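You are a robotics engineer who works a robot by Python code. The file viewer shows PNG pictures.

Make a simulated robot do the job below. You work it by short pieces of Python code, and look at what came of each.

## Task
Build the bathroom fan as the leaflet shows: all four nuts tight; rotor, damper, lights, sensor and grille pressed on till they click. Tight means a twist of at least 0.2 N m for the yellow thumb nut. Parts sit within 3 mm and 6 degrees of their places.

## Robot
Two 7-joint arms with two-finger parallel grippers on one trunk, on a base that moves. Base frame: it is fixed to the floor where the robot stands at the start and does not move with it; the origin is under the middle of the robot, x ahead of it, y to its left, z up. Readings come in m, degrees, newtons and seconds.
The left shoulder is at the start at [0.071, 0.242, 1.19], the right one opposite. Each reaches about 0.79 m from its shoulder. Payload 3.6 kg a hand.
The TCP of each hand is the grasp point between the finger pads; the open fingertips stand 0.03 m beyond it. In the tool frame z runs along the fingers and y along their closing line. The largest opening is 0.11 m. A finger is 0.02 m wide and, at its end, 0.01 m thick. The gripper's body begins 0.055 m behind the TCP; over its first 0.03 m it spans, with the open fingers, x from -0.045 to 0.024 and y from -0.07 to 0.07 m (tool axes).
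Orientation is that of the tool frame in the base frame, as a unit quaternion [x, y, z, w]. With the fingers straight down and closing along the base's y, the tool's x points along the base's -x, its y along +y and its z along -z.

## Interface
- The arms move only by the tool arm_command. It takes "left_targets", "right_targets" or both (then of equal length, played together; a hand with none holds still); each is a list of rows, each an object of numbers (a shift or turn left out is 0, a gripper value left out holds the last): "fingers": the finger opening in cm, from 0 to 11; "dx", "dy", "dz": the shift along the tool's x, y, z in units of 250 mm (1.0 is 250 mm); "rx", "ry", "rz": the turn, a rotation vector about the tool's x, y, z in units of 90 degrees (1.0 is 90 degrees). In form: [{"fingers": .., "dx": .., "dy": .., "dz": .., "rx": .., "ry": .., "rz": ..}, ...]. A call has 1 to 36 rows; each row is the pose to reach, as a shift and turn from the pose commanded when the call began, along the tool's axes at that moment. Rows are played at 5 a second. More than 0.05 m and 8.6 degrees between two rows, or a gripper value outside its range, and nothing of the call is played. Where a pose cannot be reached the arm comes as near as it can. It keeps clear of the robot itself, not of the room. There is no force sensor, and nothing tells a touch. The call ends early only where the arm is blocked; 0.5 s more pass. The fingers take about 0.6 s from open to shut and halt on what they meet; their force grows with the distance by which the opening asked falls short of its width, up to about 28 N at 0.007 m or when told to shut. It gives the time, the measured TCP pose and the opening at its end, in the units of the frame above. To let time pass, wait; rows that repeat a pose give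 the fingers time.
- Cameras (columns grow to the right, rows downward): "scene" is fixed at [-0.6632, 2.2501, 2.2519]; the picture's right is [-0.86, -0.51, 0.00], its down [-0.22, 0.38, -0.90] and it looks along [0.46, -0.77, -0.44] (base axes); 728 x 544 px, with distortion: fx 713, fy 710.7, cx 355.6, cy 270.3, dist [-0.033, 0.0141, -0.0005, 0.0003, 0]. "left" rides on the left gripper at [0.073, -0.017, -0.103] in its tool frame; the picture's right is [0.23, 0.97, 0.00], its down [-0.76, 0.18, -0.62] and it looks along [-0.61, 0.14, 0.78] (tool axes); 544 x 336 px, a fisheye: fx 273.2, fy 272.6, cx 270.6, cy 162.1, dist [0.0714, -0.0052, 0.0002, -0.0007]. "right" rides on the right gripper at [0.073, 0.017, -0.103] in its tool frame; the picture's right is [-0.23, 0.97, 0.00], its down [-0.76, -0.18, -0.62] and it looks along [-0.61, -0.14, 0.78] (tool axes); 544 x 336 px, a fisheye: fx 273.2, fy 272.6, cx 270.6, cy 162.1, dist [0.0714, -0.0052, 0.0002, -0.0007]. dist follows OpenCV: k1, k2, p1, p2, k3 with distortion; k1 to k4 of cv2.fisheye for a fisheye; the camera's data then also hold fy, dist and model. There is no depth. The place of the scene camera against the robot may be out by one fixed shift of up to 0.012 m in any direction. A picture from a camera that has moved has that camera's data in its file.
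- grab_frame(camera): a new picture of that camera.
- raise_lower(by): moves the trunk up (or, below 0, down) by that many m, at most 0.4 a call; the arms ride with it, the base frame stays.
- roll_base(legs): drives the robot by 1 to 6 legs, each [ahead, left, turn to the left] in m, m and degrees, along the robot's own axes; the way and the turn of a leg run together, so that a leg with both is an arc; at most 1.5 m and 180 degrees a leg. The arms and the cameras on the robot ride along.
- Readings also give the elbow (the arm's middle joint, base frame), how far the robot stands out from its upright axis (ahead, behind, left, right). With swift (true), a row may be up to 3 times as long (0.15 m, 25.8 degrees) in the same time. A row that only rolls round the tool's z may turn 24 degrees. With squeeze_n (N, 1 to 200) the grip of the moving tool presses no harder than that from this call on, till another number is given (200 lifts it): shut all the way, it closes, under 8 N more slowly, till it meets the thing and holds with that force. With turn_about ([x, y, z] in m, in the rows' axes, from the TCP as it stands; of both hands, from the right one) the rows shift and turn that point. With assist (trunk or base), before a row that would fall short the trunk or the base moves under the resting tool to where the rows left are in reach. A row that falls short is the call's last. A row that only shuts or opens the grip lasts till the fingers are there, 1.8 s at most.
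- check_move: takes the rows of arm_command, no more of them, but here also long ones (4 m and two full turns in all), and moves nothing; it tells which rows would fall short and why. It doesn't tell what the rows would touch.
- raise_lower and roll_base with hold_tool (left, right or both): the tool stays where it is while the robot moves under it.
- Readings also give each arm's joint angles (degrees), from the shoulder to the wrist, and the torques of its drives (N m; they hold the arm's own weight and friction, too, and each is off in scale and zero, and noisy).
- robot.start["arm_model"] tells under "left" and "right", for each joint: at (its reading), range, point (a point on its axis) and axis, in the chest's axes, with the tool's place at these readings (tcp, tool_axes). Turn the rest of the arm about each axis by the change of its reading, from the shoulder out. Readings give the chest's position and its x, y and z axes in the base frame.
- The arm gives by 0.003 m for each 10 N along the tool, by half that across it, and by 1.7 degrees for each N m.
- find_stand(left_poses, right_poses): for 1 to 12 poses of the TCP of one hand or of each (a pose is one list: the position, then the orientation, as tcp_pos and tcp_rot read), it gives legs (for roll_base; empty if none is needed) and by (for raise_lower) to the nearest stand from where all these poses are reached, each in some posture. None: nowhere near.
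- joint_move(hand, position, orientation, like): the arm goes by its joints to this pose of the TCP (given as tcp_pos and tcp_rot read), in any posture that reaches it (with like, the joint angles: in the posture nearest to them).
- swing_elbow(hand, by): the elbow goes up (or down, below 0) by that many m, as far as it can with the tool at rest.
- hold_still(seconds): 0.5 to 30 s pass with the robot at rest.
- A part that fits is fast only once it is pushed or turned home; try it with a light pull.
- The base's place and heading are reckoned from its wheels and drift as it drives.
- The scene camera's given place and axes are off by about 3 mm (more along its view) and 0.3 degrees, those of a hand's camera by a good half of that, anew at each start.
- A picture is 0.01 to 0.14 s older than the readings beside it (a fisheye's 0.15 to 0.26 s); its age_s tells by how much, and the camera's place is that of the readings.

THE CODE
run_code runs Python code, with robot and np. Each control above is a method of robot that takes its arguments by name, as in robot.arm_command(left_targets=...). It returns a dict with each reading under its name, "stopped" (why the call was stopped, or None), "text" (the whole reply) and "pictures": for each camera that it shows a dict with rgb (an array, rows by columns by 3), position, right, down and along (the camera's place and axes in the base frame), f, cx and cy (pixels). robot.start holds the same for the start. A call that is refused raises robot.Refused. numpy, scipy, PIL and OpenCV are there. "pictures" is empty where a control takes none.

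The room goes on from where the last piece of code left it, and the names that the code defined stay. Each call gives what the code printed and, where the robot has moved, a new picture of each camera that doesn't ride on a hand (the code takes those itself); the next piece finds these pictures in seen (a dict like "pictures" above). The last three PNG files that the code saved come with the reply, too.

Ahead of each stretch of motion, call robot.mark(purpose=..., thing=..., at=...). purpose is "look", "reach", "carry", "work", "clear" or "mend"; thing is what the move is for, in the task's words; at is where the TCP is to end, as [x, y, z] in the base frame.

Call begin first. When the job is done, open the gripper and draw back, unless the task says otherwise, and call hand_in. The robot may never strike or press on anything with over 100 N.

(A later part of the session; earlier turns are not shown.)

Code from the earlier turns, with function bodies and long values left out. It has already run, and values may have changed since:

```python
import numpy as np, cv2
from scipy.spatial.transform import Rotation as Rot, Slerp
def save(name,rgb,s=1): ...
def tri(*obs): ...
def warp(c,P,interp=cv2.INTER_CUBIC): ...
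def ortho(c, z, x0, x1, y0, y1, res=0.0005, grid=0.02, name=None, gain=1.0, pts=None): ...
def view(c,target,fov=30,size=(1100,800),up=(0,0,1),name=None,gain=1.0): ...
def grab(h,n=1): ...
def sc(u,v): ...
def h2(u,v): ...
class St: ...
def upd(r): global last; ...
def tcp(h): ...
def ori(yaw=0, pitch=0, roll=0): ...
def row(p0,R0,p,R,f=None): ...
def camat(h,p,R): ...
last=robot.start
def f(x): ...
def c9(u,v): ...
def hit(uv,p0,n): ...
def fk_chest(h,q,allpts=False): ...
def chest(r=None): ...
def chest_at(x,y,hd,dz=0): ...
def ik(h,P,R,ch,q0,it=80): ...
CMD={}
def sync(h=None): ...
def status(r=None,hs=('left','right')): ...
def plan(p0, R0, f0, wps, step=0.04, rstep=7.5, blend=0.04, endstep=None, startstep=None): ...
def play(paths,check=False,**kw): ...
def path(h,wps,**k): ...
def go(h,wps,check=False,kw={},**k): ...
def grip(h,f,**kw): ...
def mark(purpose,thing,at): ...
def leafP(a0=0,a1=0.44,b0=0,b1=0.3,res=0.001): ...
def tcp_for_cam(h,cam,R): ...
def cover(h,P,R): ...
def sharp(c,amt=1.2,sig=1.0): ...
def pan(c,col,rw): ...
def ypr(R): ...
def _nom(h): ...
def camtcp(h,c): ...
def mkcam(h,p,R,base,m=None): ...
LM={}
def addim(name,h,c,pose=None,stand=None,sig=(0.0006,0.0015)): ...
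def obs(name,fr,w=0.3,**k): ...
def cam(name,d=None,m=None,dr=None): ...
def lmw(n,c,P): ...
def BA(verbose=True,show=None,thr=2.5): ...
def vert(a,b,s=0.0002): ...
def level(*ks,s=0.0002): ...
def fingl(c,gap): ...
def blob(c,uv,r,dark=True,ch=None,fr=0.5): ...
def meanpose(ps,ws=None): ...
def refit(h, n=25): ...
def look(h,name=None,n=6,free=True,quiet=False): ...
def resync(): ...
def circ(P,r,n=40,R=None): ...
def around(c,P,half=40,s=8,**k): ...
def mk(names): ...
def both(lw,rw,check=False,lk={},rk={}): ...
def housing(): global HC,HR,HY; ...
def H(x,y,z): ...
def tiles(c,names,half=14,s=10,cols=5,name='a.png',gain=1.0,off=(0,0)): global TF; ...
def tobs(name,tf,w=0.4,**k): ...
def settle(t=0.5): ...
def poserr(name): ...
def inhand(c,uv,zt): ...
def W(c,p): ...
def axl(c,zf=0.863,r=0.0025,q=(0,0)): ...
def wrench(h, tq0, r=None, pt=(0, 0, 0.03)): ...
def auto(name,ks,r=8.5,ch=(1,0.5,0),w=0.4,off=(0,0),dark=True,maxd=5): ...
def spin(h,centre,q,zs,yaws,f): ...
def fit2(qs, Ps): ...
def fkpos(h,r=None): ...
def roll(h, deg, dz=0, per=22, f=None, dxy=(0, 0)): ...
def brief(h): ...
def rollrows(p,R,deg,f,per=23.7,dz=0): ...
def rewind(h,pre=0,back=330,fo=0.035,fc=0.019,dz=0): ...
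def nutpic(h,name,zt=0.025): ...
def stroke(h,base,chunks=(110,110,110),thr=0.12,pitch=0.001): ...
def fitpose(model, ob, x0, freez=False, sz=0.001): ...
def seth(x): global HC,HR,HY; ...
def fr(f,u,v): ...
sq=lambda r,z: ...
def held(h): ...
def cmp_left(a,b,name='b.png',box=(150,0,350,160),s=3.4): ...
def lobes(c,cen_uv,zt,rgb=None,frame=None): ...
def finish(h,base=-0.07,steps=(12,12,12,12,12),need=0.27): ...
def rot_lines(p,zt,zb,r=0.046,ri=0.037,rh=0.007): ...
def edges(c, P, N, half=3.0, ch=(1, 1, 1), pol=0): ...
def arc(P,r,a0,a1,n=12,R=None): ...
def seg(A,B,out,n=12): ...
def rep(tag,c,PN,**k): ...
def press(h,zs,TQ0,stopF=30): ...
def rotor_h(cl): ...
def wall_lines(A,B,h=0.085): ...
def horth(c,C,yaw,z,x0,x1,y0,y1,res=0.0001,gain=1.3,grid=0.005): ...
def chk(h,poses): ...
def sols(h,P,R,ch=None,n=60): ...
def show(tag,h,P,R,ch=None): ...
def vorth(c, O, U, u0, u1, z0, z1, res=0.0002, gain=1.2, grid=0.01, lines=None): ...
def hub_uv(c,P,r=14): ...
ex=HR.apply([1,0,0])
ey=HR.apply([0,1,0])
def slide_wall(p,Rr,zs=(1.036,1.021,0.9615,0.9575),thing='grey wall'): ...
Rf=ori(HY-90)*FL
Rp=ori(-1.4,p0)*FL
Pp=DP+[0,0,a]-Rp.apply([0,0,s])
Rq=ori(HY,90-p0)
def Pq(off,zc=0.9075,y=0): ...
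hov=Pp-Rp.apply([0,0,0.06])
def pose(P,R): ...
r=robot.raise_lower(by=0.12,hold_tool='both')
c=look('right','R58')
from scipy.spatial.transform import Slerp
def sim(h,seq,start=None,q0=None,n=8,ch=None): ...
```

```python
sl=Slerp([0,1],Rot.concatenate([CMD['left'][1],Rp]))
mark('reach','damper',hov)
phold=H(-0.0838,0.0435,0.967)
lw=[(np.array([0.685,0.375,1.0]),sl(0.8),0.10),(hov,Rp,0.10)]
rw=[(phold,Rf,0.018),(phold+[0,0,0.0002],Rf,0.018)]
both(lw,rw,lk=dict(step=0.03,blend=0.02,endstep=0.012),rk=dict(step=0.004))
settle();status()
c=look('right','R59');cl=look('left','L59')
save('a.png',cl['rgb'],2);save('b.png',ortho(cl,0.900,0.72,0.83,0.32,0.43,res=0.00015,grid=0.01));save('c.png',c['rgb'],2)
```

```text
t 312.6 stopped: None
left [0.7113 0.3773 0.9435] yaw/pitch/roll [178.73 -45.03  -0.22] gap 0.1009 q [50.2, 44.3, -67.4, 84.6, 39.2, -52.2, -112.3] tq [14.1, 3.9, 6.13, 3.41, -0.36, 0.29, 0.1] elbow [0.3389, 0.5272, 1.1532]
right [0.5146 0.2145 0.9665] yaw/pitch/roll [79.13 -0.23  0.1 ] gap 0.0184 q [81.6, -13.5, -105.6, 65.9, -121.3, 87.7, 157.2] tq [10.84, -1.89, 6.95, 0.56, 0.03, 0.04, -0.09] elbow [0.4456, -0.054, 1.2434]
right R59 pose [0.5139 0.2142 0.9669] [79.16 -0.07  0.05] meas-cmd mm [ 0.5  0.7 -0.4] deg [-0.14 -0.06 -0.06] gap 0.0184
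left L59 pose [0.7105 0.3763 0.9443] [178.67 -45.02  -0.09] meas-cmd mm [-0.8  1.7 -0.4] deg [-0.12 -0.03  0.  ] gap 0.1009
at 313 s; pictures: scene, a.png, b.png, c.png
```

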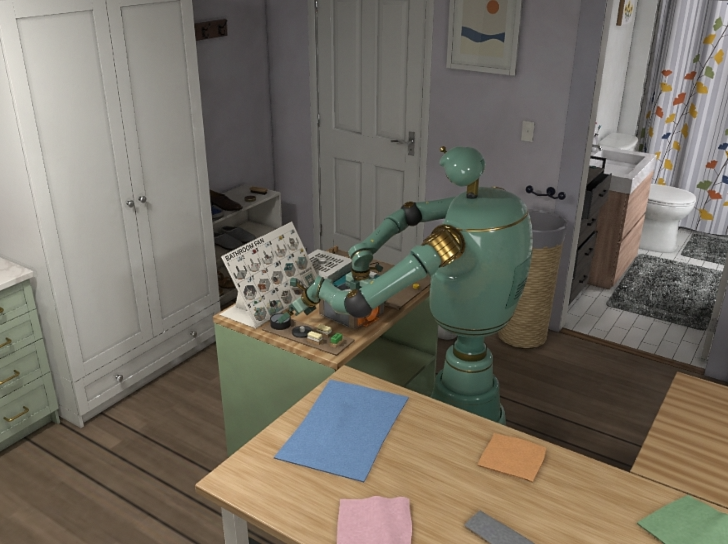

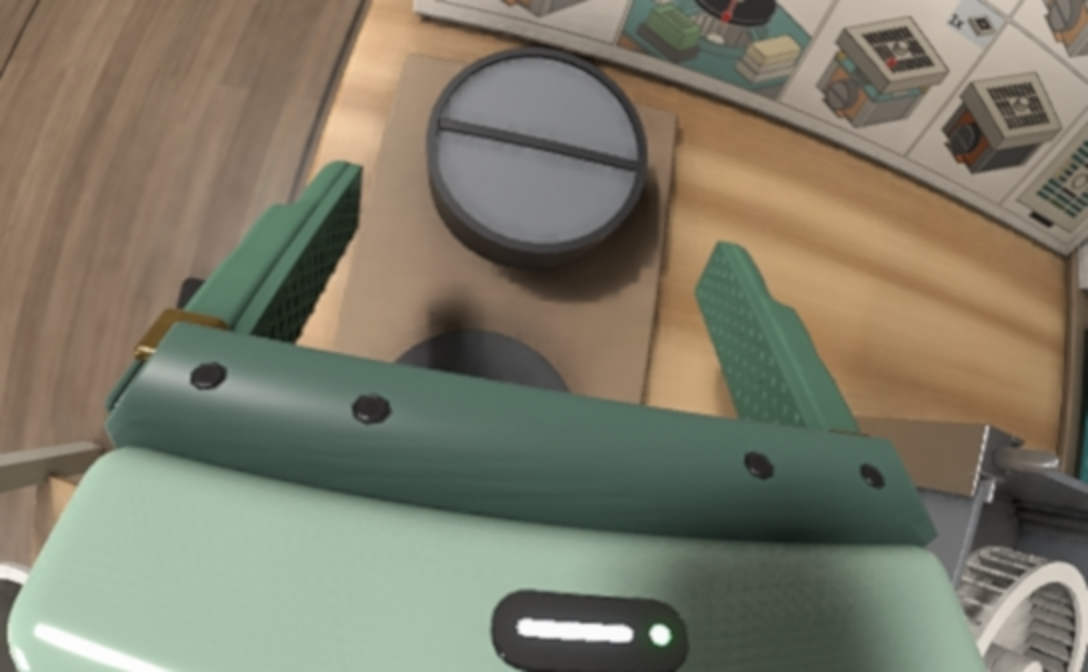

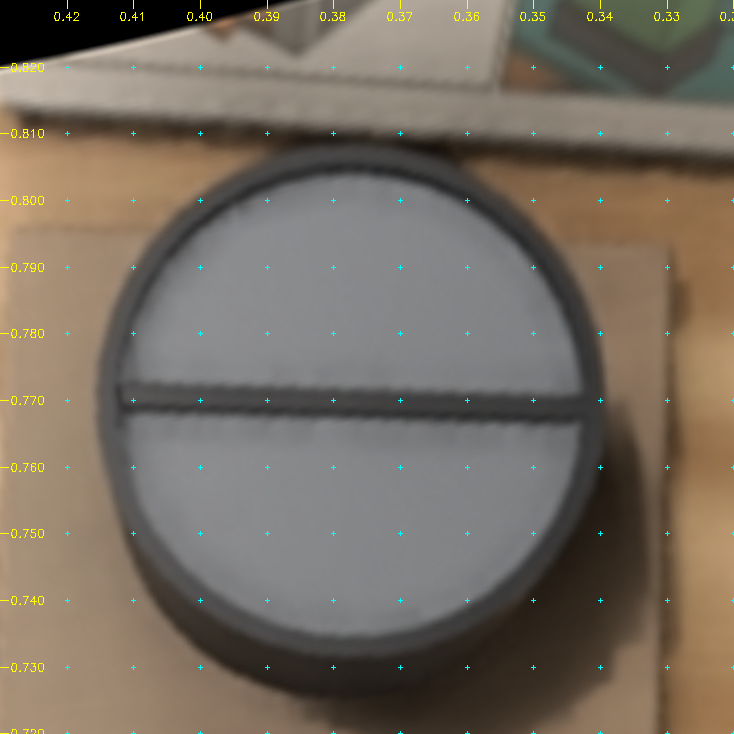

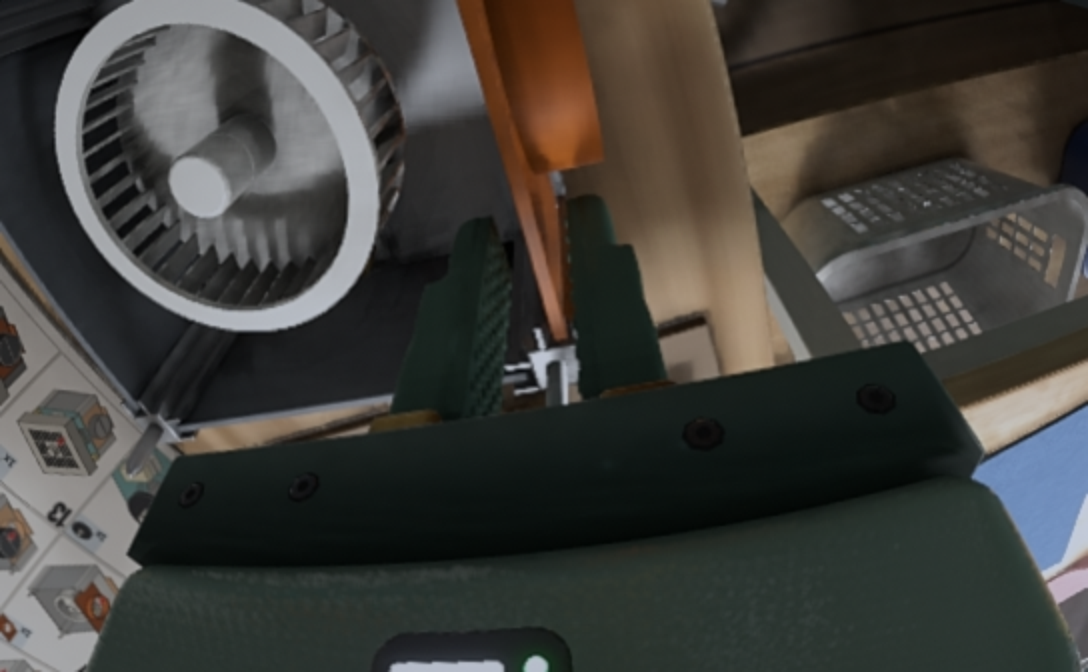

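```python
DP=np.array([0.772,0.3772,0.866]);a=0.020;s=0.02
Pp=DP+[0,0,a]-Rp.apply([0,0,s])
mark('reach','damper',Pp)
go('left',[(Pp-Rp.apply([0,0,0.025]),Rp,0.10),(Pp,Rp,0.095)],step=0.02,blend=0.008,endstep=0.008);brief('left')
settle()
cl=look('left','L60')
save('a.png',cl['rgb'],2);save('b.png',ortho(cl,0.896,0.72,0.83,0.32,0.43,res=0.00015,grid=0.01))
print(W(cl,[0,0,s]))
```

```text
t 314.3 z 0.8984 fk 0.9000 cmd 0.9001 dxy [0.  1.3] lag -0.0 q7 -122.9 tq [16.0, 3.28, 4.85, 3.47, -0.1, 0.34, 0.04] gap 0.0949
left L60 pose [0.7574 0.3779 0.8993] [178.61 -45.01  -0.09] meas-cmd mm [-0.8  0.6 -1.5] deg [-0.12 -0.04 -0.09] gap 0.0949
[0.7716 0.3775 0.8852]
at 315 s; pictures: scene, a.png, b.png
```

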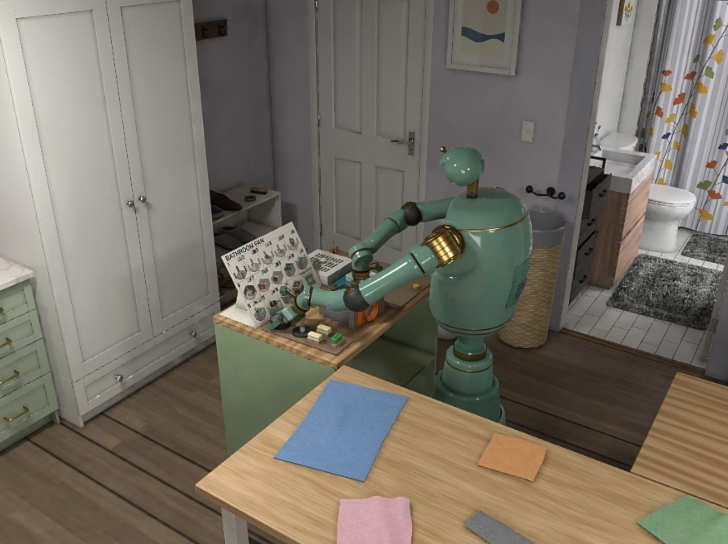

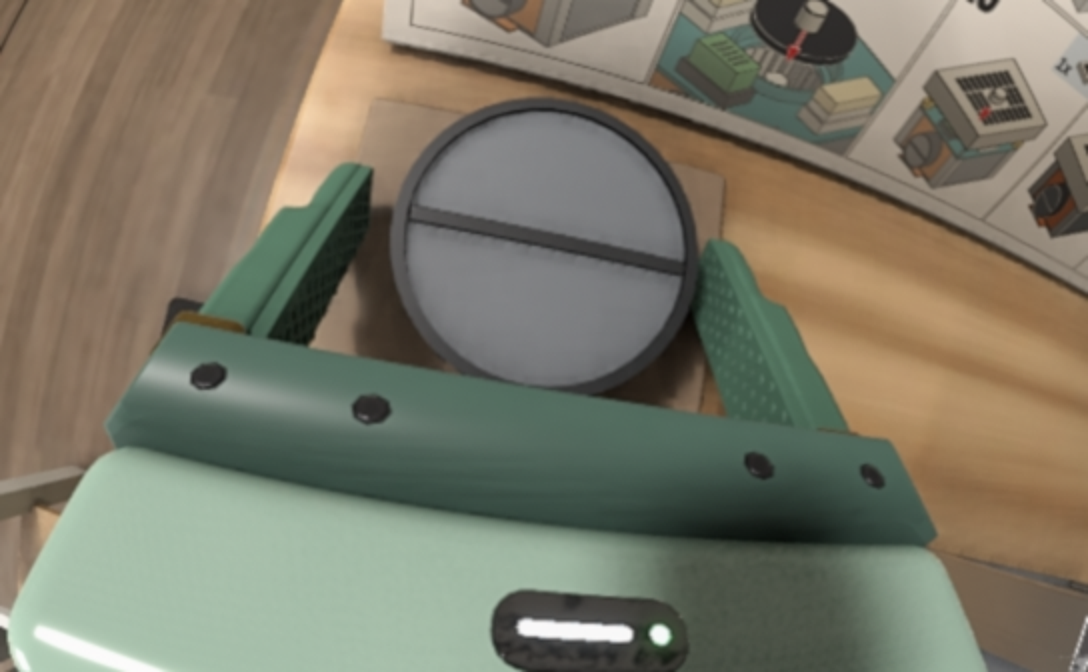

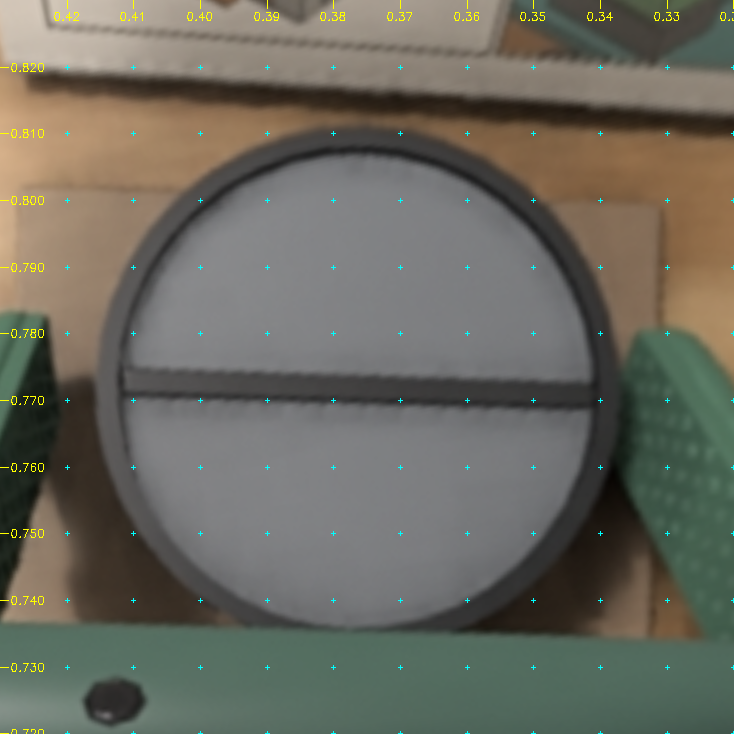

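```python
mark('reach','damper',Pp)
play({'left':[(*CMD['left'],0.06)],'right':[(*CMD['right'],0.0)]})
settle();status()
c=look('right','R61',free=False);cl=look('left','L61')
save('a.png',ortho(cl,0.896,0.72,0.83,0.32,0.43,res=0.00015,grid=0.01));save('b.png',horth(c,HC,HY,0.909,-0.15,-0.06,-0.04,0.07,res=0.00012))
print(W(cl,[0,0,s]), 'cam in housing',HR.inv().apply(c['position']-HC))
```

```text
t 316.1 stopped: None
left [0.758  0.3788 0.8982] yaw/pitch/roll [178.66 -45.03  -0.07] gap 0.0767 q [53.5, 33.5, -70.7, 61.4, 39.6, -38.6, -123.0] tq [16.06, 2.79, 5.33, 3.16, -0.19, 0.42, 0.03] elbow [0.3715, 0.479, 1.1399]
right [0.5144 0.2141 0.9669] yaw/pitch/roll [79.13 -0.23  0.1 ] gap 0.0028 q [81.7, -13.4, -105.6, 66.1, -121.4, 87.8, 157.3] tq [11.09, -2.18, 7.07, 0.61, 0.03, 0.07, -0.08] elbow [0.4405, -0.0547, 1.242]
right R61 pose [0.5139 0.2142 0.9671] [79.13 -0.14  0.08] meas-cmd mm [ 0.3  0.4 -0. ] deg [-0.14 -0.05 -0.06] gap 0.0028
left L61 pose [0.7575 0.3778 0.8991] [178.64 -45.    -0.07] meas-cmd mm [-0.7  0.4 -1.7] deg [-0.09 -0.02 -0.02] gap 0.0767
[0.7716 0.3774 0.8849] cam in housing [-0.102  -0.0278  1.0689]
at 316 s; pictures: scene, a.png, b.png
```

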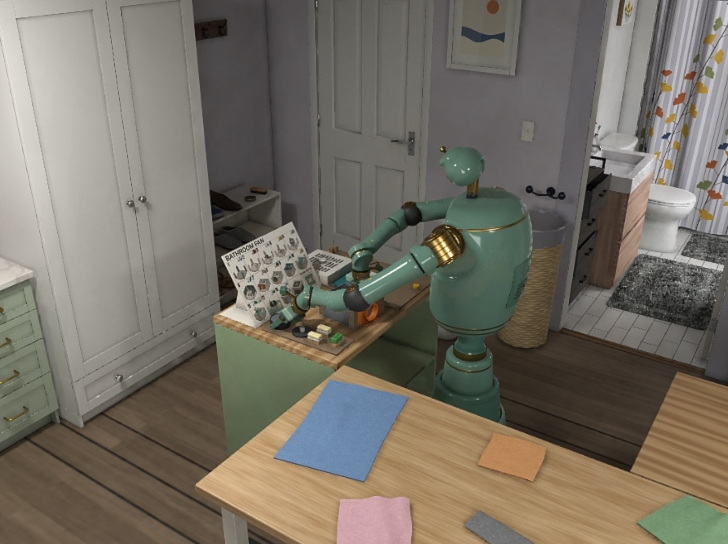

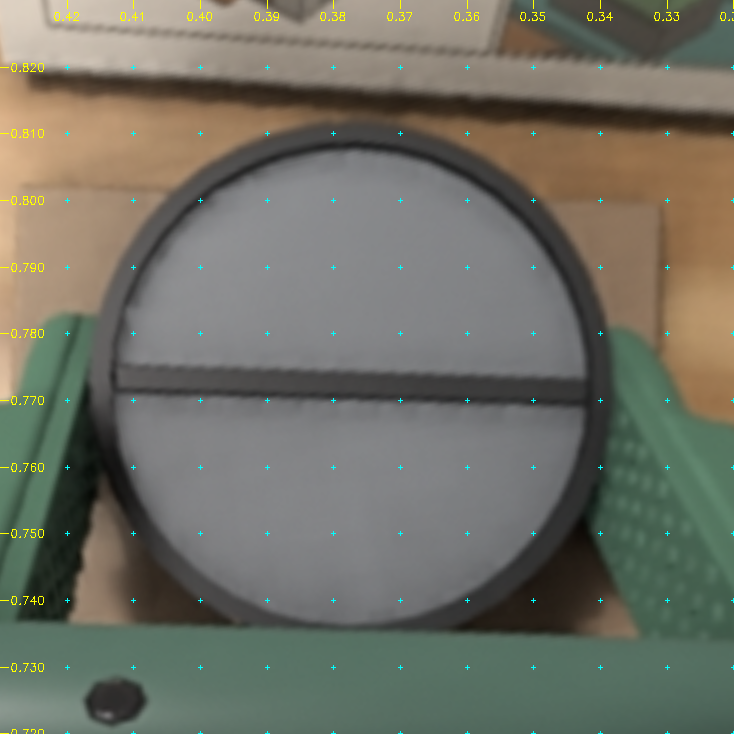

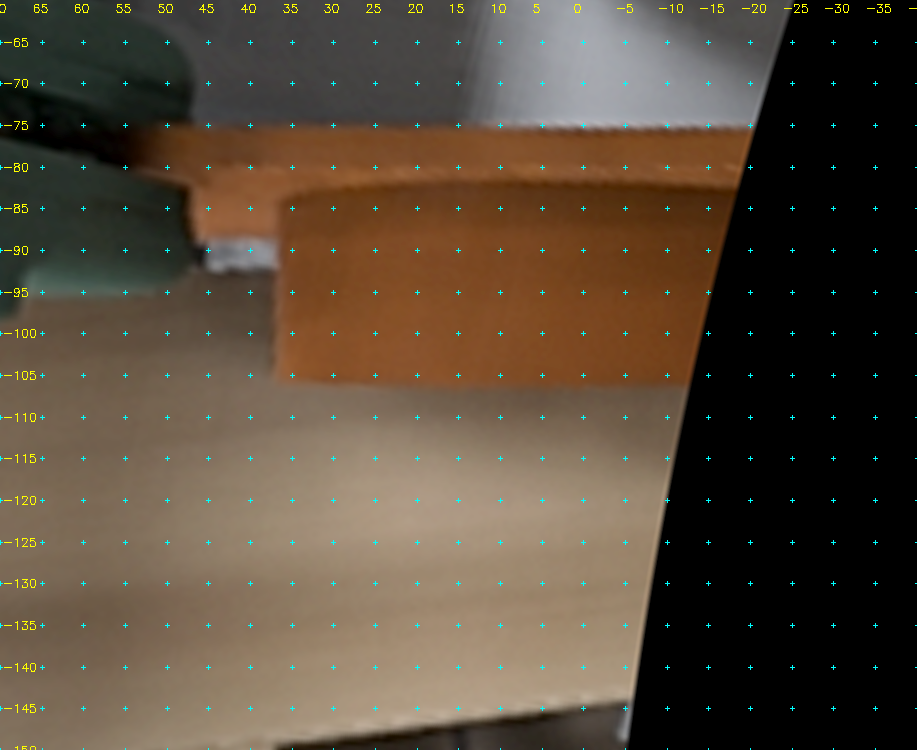

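```python
Bt=cl['tR'].inv().apply(np.array([0.7725,0.3775,0.866])-cl['tp']);At=cl['tR'].inv().apply([0,0,1.]);print(Bt,At,Rq.apply(At),-ex)
def Pq(off,zc=0.9075,y=0): return H(-0.0853-off,y,zc)-Rq.apply(Bt)
pb=Pq(0.04,0.925,0.075)
wps=[(Pp+[-0.005,0,0.04],Rp),(np.array([0.70,0.378,0.99]),ori(-2,45)*Rot.from_euler('z',160,degrees=True)),(np.array([0.60,0.375,1.01]),ori(-5,45)*Rot.from_euler('z',90,degrees=True)),(np.array([0.475,0.345,0.99]),ori(-9,45)*Rot.from_euler('z',15,degrees=True)),(pb,Rq)]
print(pb,Pq(0));chk('left',wps+[(Pq(0.03),Rq),(Pq(-0.008),Rq)]);sim('left',wps)
```

```text
[-0.0128 -0.0001  0.034 ] [ 0.7071  0.0009 -0.7072] [-0.9821  0.1882  0.0001] [-0.9823  0.1874 -0.    ]
[0.4462 0.2587 0.94  ] [0.4714 0.1776 0.9225]
every row is in reach
[0.753 0.378 0.94 ] [  55.   38.  -69.   71.   43.  -47. -120.] err 0.0001 turn 0 elbow [0.37 0.5  1.16]
[0.7   0.378 0.99 ] [ 49.  48. -61.  94.  45. -61. -94.] err 0.0000 turn 20 elbow [0.33 0.54 1.16]
[0.6   0.375 1.01 ] [ 26.  56. -40. 119.  44. -72. -22.] err 0.0000 turn 68 elbow [0.25 0.58 1.14]
[0.475 0.345 0.99 ] [-12.  48. -18. 139.  32. -75.  46.] err 0.0000 turn 72 elbow [0.13 0.56 1.1 ]
[0.446 0.259 0.94 ] [-15.  28. -29. 134.  13. -76.  53.] err 0.0000 turn 14 elbow [0.09 0.46 1.03]
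at 316 s; pictures: scene
```

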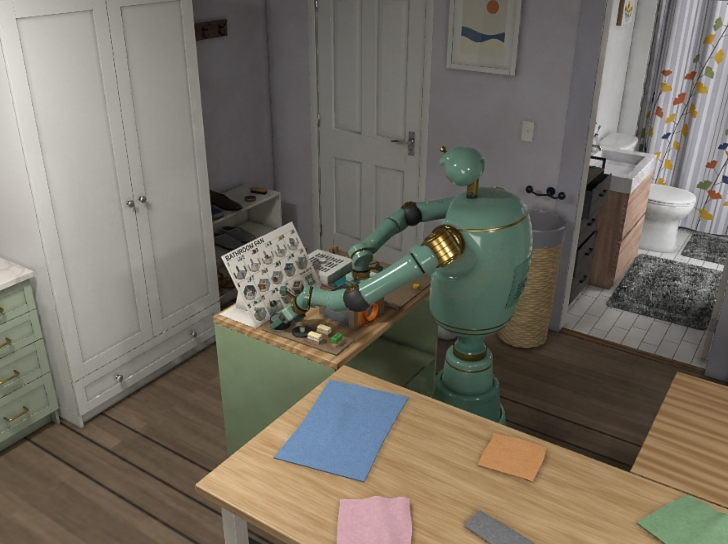

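```python
mark('carry','damper',pb)
go('left',wps,step=0.03,rstep=8,blend=0.03,endstep=0.01);brief('left')
settle();status()
c=look('right','R62',free=False);cl=look('left','L62')
save('a.png',cl['rgb'][::-1,::-1].copy(),2);save('b.png',vorth(cl,H(-0.1055,0,0),-ey,-0.06,0.06,0.855,0.96,res=0.00015,grid=0.005));save('c.png',c['rgb'],2)
print(HR.inv().apply(cl['position']-HC),HR.inv().apply(W(cl,Bt)-HC))
```

```text
t 322.0 z 0.9401 fk 0.9413 cmd 0.9400 dxy [ 0.1 -0.4] lag -0.1 q7 52.9 tq [3.49, 2.25, 1.27, 6.88, -0.2, 0.54, 0.04] gap 0.0767
t 322.5 stopped: None
left [0.4467 0.2587 0.9396] yaw/pitch/roll [-11.13  45.24  -0.16] gap 0.0767 q [-15.2, 28.3, -28.2, 134.4, 12.9, -75.3, 52.9] tq [3.29, 2.22, 1.46, 7.22, -0.21, 0.48, 0.1] elbow [0.0882, 0.4635, 1.0334]
right [0.5144 0.2141 0.9669] yaw/pitch/roll [79.13 -0.23  0.1 ] gap 0.0028 q [81.6, -13.4, -105.6, 65.9, -121.3, 87.8, 157.1] tq [10.92, -1.88, 6.59, 0.59, -0.01, 0.02, -0.08] elbow [0.4405, -0.0547, 1.242]
right R62 pose [0.514  0.2142 0.9671] [79.13 -0.14  0.07] meas-cmd mm [ 0.3  0.4 -0. ] deg [-0.14 -0.04 -0.06] gap 0.0028
left L62 pose [0.4459 0.2588 0.9403] [-10.98  45.15  -0.11] meas-cmd mm [-0.7 -0.   0.7] deg [ 0.09 -0.32 -0.18] gap 0.0767
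[-0.2846  0.0591  0.9631] [-0.1255  0.0749  0.9253]
at 322 s; pictures: scene, a.png, b.png, c.png
```

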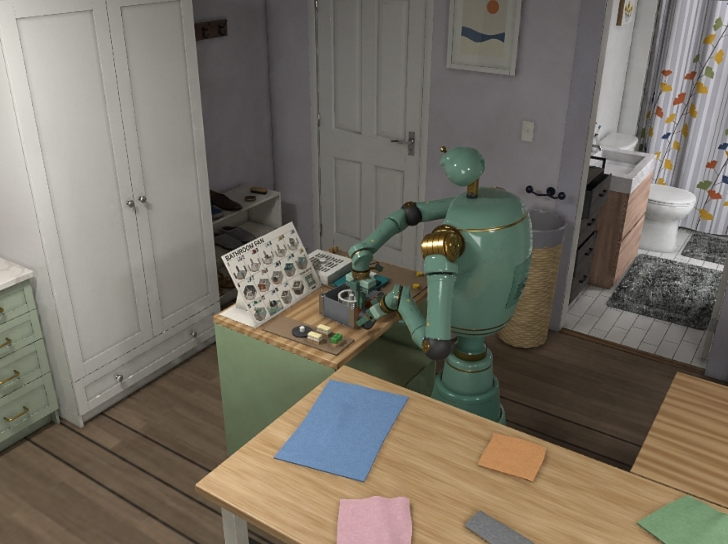

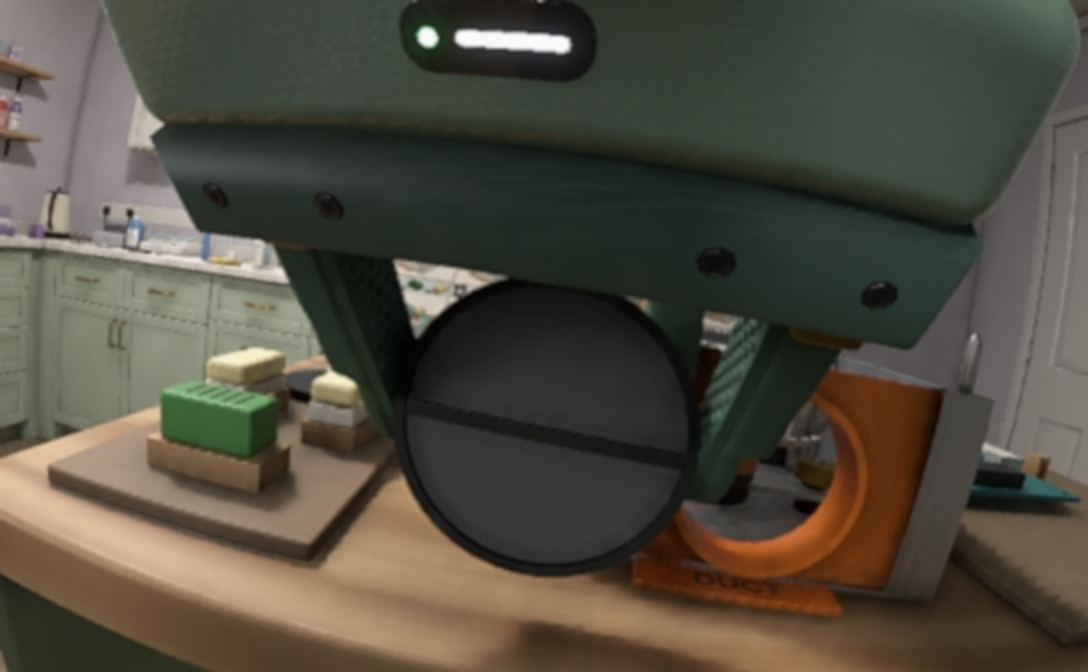

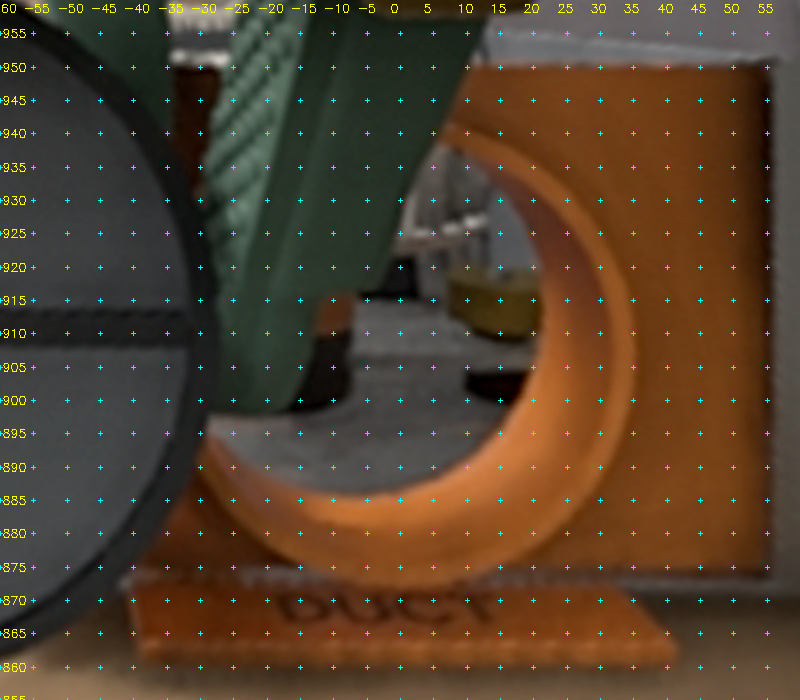

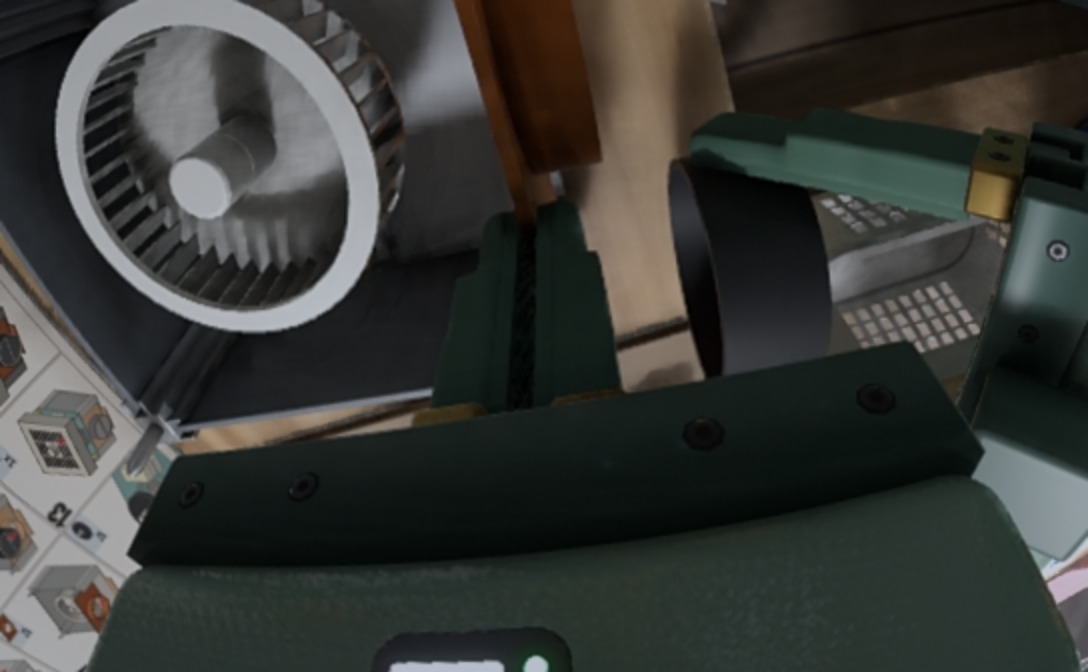

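```python
zc,yc=0.907,-0.0008
p=Pq(0.026,zc,yc)
mark('carry','damper',Pq(0,zc,yc))
go('left',[(Pq(0.038,zc+0.002,yc+0.01),Rq),(p,Rq)],step=0.02,blend=0.006,endstep=0.006);brief('left')
settle();status()
c=look('right','R63',free=False);cl=look('left','L63')
save('a.png',cl['rgb'][::-1,::-1].copy(),2);save('b.png',horth(c,HC,HY,0.907,-0.16,-0.06,-0.04,0.07,res=0.00012));save('c.png',c['rgb'],2)
print(HR.inv().apply(cl['position']-HC),HR.inv().apply(W(cl,Bt)-HC))
```

```text
t 324.1 z 0.9214 fk 0.9211 cmd 0.9220 dxy [ 0.6 -1.4] lag -0.1 q7 53.5 tq [3.62, -1.5, -0.27, 7.48, -0.31, 0.51, 0.13] gap 0.0767
t 324.6 stopped: None
left [0.4463 0.1802 0.9214] yaw/pitch/roll [-10.89  44.89   0.1 ] gap 0.0767 q [-11.9, 14.9, -37.8, 125.8, 1.4, -77.4, 53.5] tq [2.86, -1.17, -0.07, 7.65, -0.21, 0.47, 0.11] elbow [0.0965, 0.3883, 1.0129]
right [0.5145 0.2141 0.9669] yaw/pitch/roll [79.13 -0.23  0.1 ] gap 0.0028 q [81.2, -13.6, -105.8, 65.4, -121.4, 87.5, 157.0] tq [10.52, -1.94, 6.68, 0.6, 0.04, 0.04, -0.09] elbow [0.4428, -0.0559, 1.239]
right R63 pose [0.5141 0.2142 0.9671] [79.13 -0.14  0.09] meas-cmd mm [ 0.4  0.4 -0. ] deg [-0.14 -0.06 -0.06] gap 0.0028
left L63 pose [0.4458 0.181  0.9221] [-10.81  44.95   0.07] meas-cmd mm [-0.  -1.2  0.2] deg [-0.07  0.09 -0.13] gap 0.0767
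[-0.2701 -0.0174  0.9454] [-0.1112 -0.0015  0.9071]
at 325 s; pictures: scene, a.png, b.png, c.png
```

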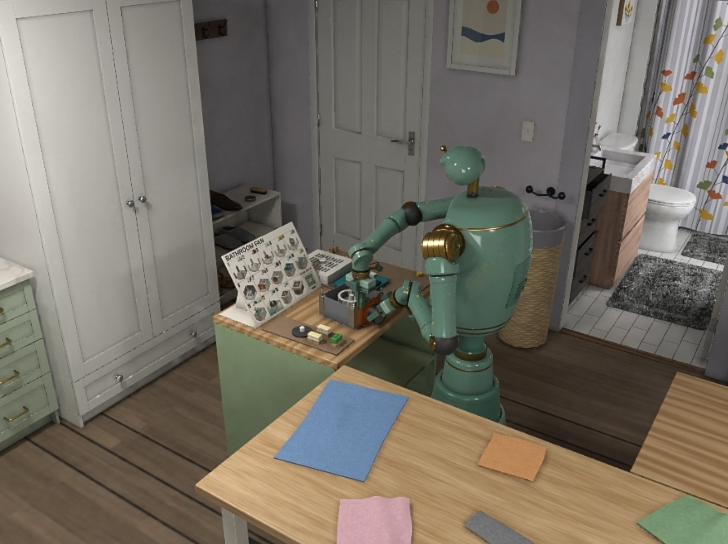

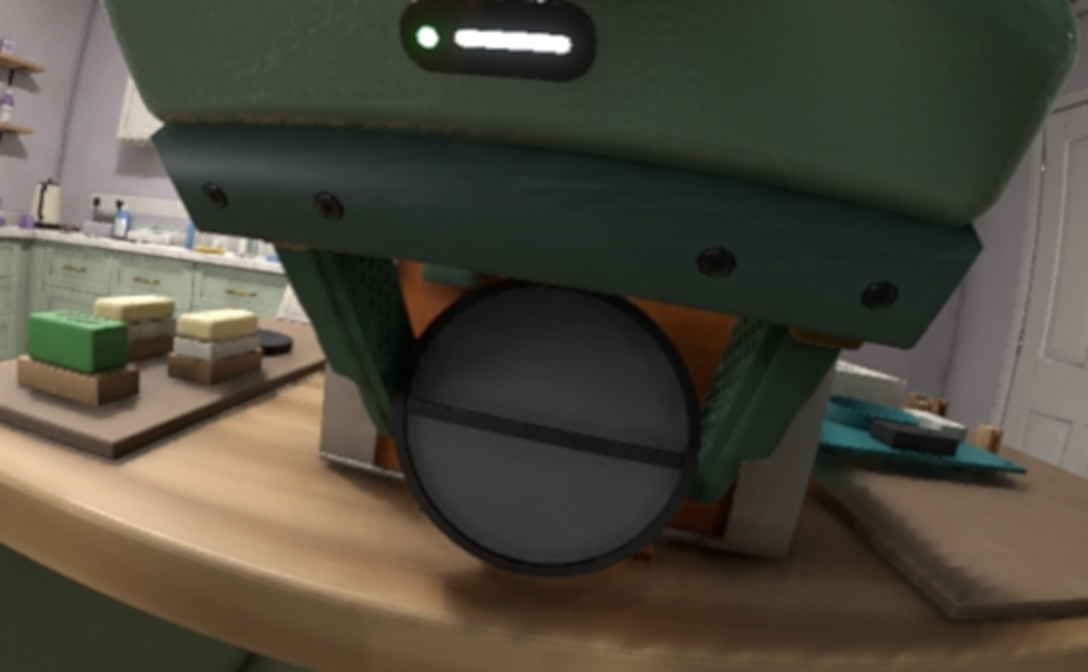

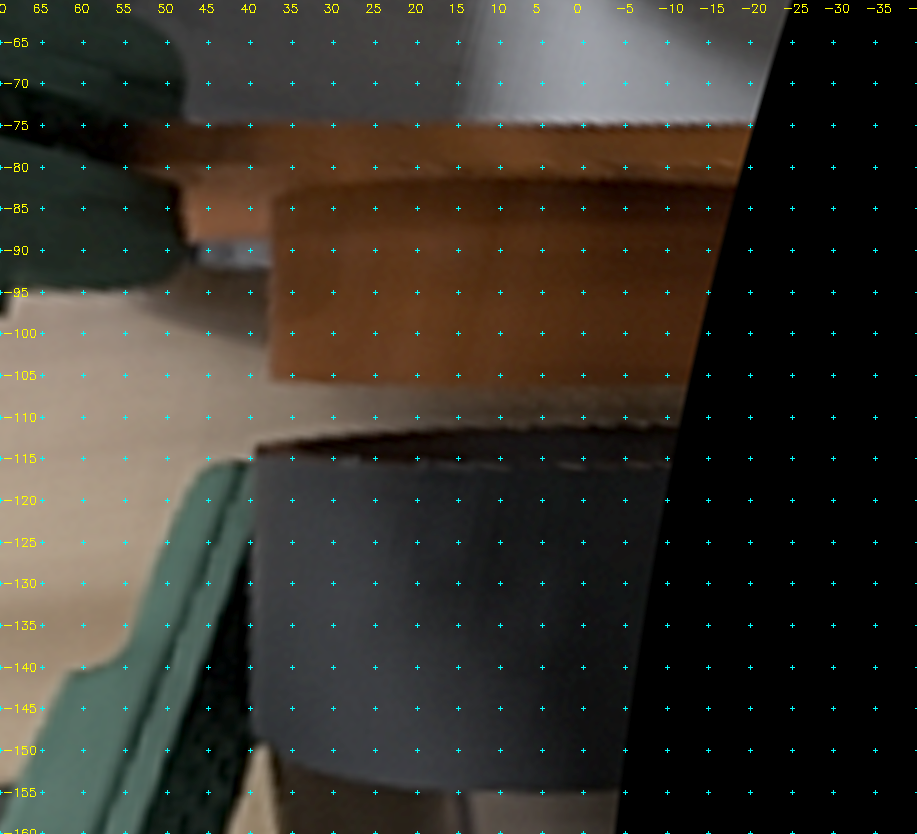

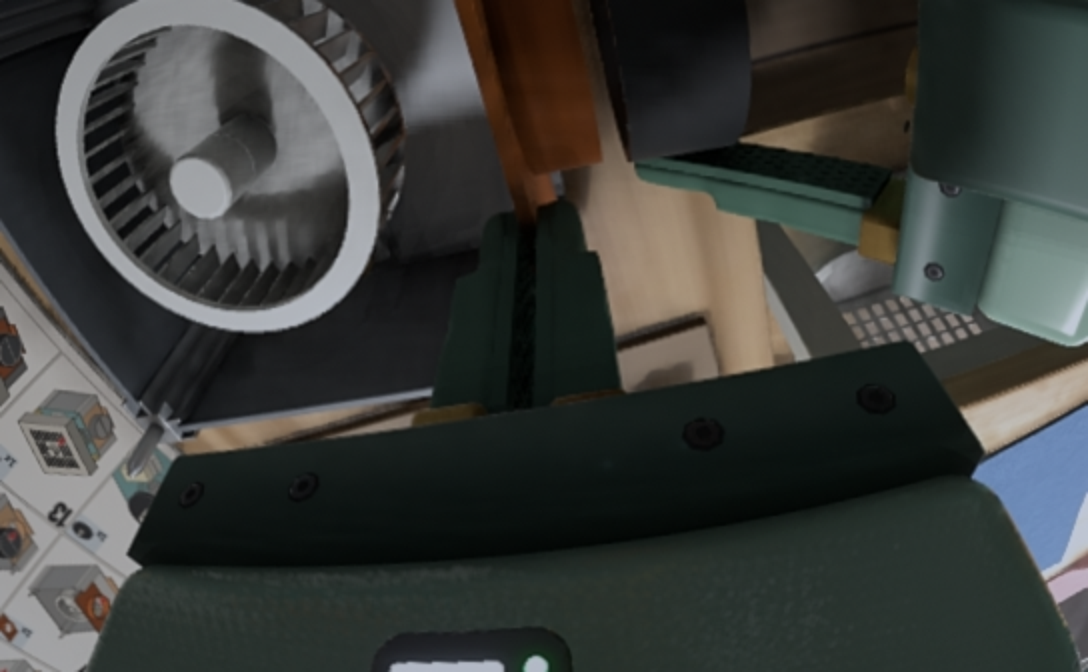

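```python
yc=0.0012
TL=last['left_joint torques'];TR=last['right_joint torques']
def rep2():
    FLh=HR.inv().apply(wrench('left',TL,pt=(0,0,0.02)));FRh=HR.inv().apply(wrench('right',TR,pt=(0,0,0.022)))
    b=HR.inv().apply(np.array(last['left_tcp_pos'])+Rot.from_quat(last['left_tcp_rot']).apply(Bt)-HC)
    print('mouth',np.round(b*1e3,1),'FL',np.round(FLh,1),'FR',np.round(FRh,1),'right',np.round(HR.inv().apply(np.array(last['right_tcp_pos'])-HC)*1e3,1),last['stopped'],last['left_finger_gap'],last['right_finger_gap'])
mark('work','damper',Pq(0,zc,yc))
go('left',[(Pq(0.023,zc,yc),Rq),(Pq(0.010,zc,yc),Rq)],step=0.005,blend=0.001);rep2()
settle();rep2()
c=look('right','R64',free=False);cl=look('left','L64',free=False)
save('b.png',horth(c,HC,HY,0.907,-0.16,-0.06,-0.04,0.07,res=0.00012))
```

```text
mouth [-94.6   2.5 906.1] FL [-2.4 -2.1 -0.5] FR [ 0.2  0.5 -0.3] right [-82.7  44.2 966.9] None 0.0767 0.0028
mouth [-94.4   2.5 906.3] FL [-2.5 -2.5 -0.7] FR [ 0.4  0.6 -0.2] right [-82.7  44.2 966.9] None 0.0767 0.0028
right R64 pose [0.5142 0.2142 0.9671] [79.13 -0.09  0.13] meas-cmd mm [ 0.6  0.4 -0. ] deg [-0.1  -0.11 -0.06] gap 0.0028
left L64 pose [0.4625 0.1817 0.9227] [-10.76  44.87   0.22] meas-cmd mm [0.7 1.1 0.7] deg [-0.13  0.16 -0.11] gap 0.0767
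at 326 s; pictures: scene, b.png
```

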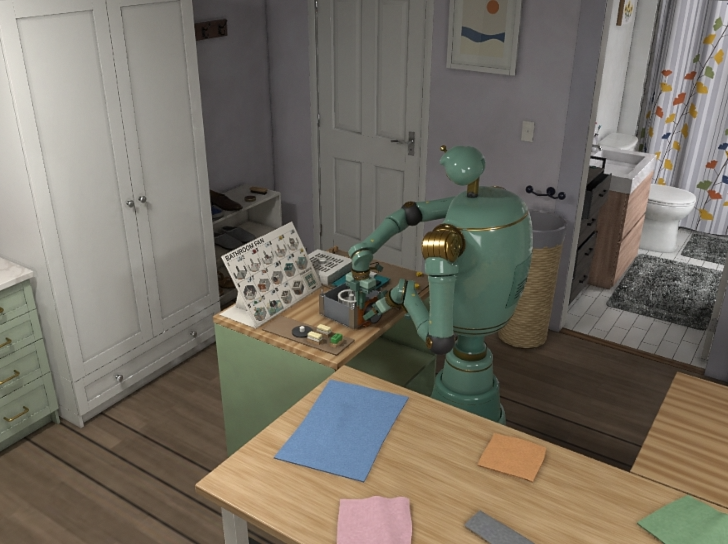

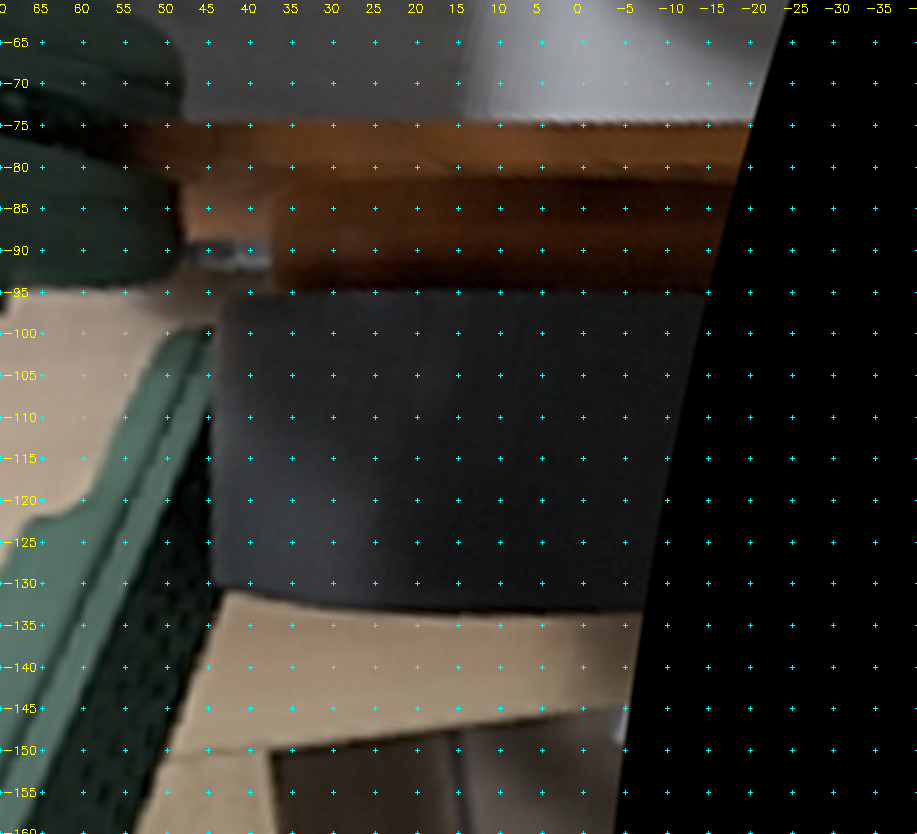

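```python
yc=0.0003
ims=[]
for off in (0.002,-0.003,-0.008):
    go('left',[(Pq(off,zc,yc),Rq)],step=0.004);print(off,end=' ');rep2()
    c=look('right',None,free=False,quiet=True);ims.append(horth(c,HC,HY,0.907,-0.135,-0.065,0.0,0.06,res=0.00012))
    if HR.inv().apply(wrench('left',TL,pt=(0,0,0.02)))[0]<-18: break
save('b.png',np.hstack(ims))
```

```text
0.002 mouth [-86.8   1.1 905.8] FL [-1.3 -0.2  0.9] FR [ 0.5  0.3 -0.3] right [-82.9  44.1 966.9] None 0.0767 0.0028
-0.003 mouth [-83.3   1.6 905.6] FL [-4.8 -1.1 -0.1] FR [1.7 0.1 0. ] right [-82.4  44.1 967. ] None 0.0767 0.0028
-0.008 mouth [-83.    1.3 906. ] FL [-17.5   0.8   0.1] FR [ 4.1 -0.2 -1.1] right [-84.4  43.4 968.1] None 0.0767 0.0028
at 329 s; pictures: scene, b.png
```

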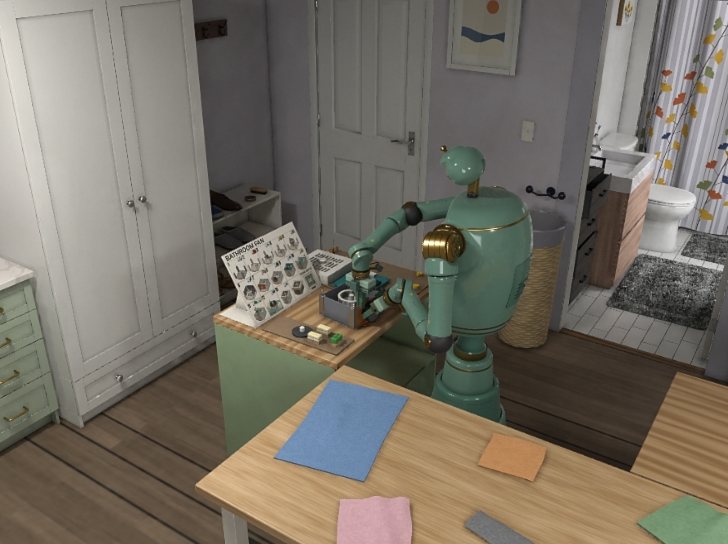

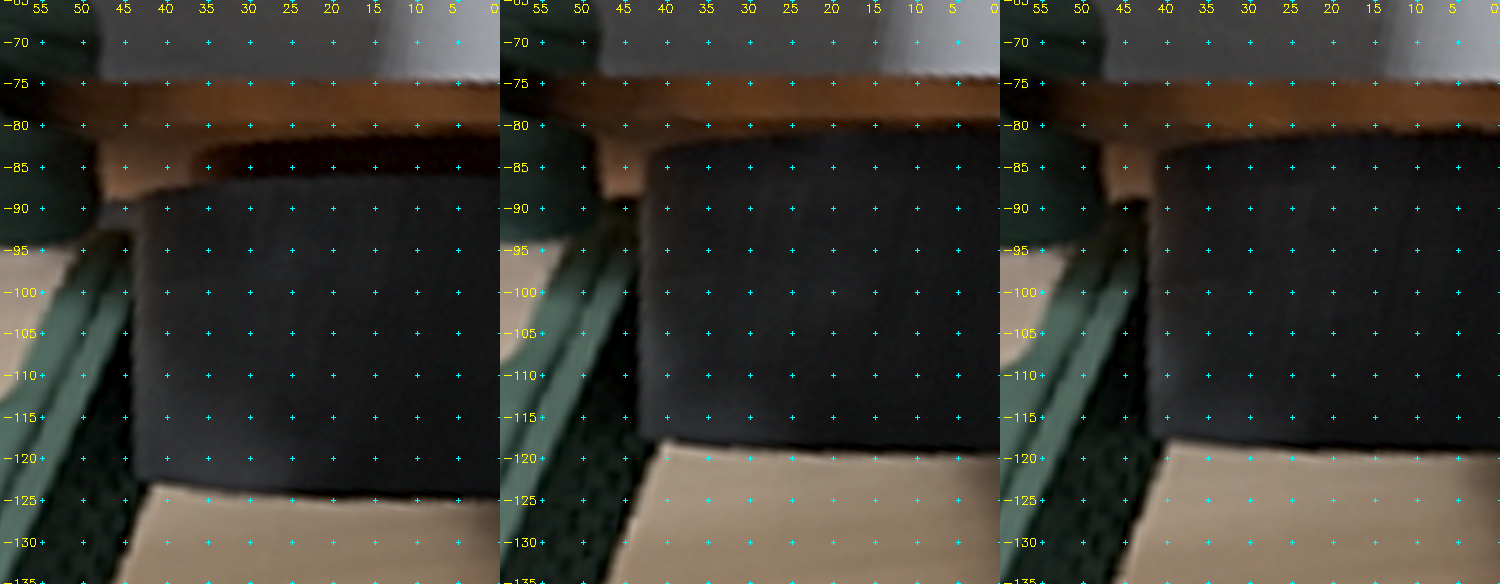

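```python
ims=[]
for off in (-0.001,0.0005,0.002):
    go('left',[(Pq(off,zc,yc),Rq)],step=0.004);print(off,end=' ');rep2()
    c=look('right',None,free=False,quiet=True);ims.append(horth(c,HC,HY,0.907,-0.135,-0.065,0.0,0.06,res=0.00012))
    if HR.inv().apply(wrench('left',TL,pt=(0,0,0.02)))[0]>2.2: break
save('b.png',np.hstack(ims))
```

```text
-0.001 mouth [-84.4   0.1 905.2] FL [-1.4 -0.7  2.7] FR [ 0.2 -0.  -0.1] right [-84.1  42.8 967.1] None 0.0767 0.0028
0.0005 mouth [-84.5   0.1 905.2] FL [ 5.  -0.4  0.6] FR [-0.9 -0.1 -0.3] right [-84.2  42.8 967.1] None 0.0767 0.0028
at 331 s; pictures: scene, b.png
```

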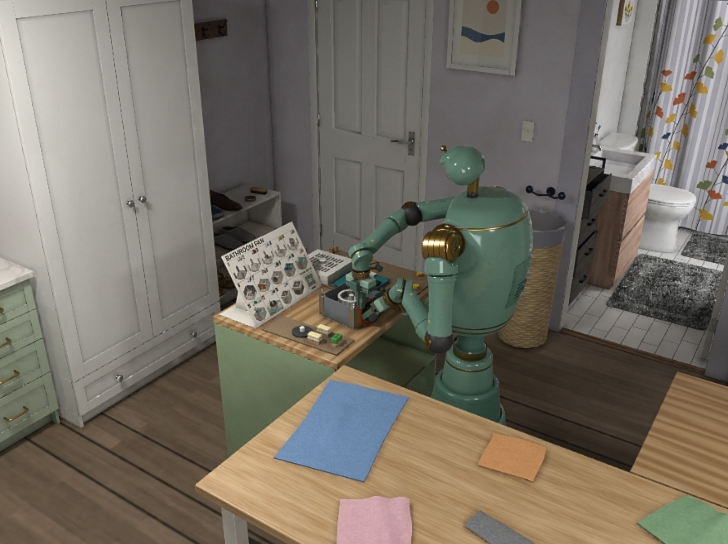

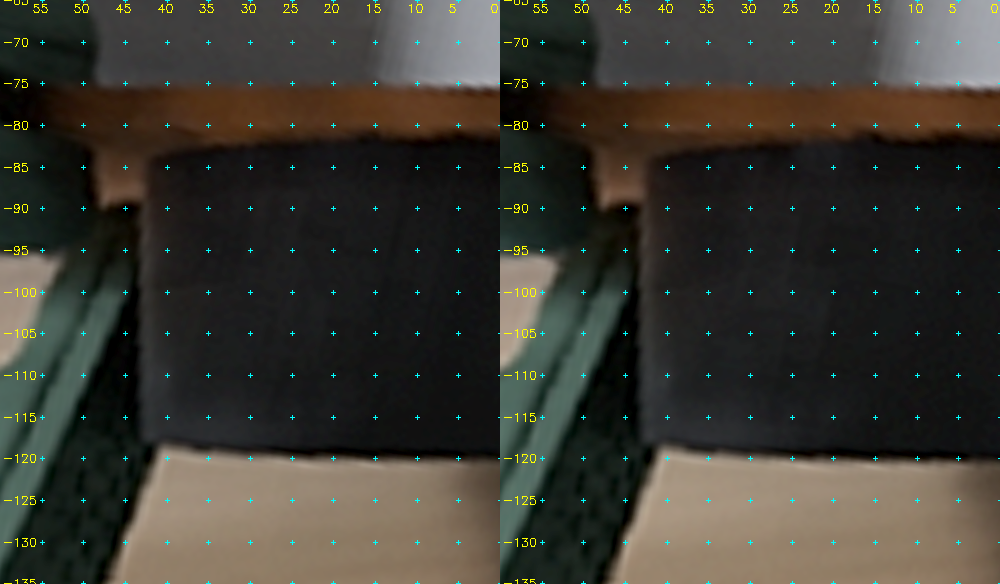

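```python
for k in LM:
    if k[0] in 'dw': print(k,np.round(LM[k],4))
ims=[]
for k in ['R54','R55']:
    ims.append(ortho(cam(k),0.880,0.575,0.78,-0.18,0.03,res=0.00028,grid=0.01))
save('a.png',np.hstack(ims))
ims=[]
for k in ['R54','R55']:
    ims.append(ortho(cam(k),0.892,0.60,0.73,-0.15,0.0,res=0.0002,grid=0.01))
save('b.png',np.hstack(ims))
print(cam('R54')['position'],cam('R55')['position'])
```

```text
dFR [ 0.5901 -0.1489  0.8799]
dFL [0.6001 0.0124 0.8799]
dR [ 0.607  -0.081   0.8923]
dL [ 0.6087 -0.0572  0.8923]
wR1 [ 0.6595 -0.1405  0.8923]
wR2 [ 0.6833 -0.142   0.8923]
dBR [ 0.7509 -0.1596  0.88  ]
wL1 [ 0.668  -0.0052  0.8922]
wL2 [ 0.6919 -0.0067  0.8923]
dBL [0.7614 0.0018 0.88  ]
[ 0.7526 -0.2365  1.1019] [ 0.7572 -0.237   1.0638]
at 331 s; pictures: a.png, b.png
```

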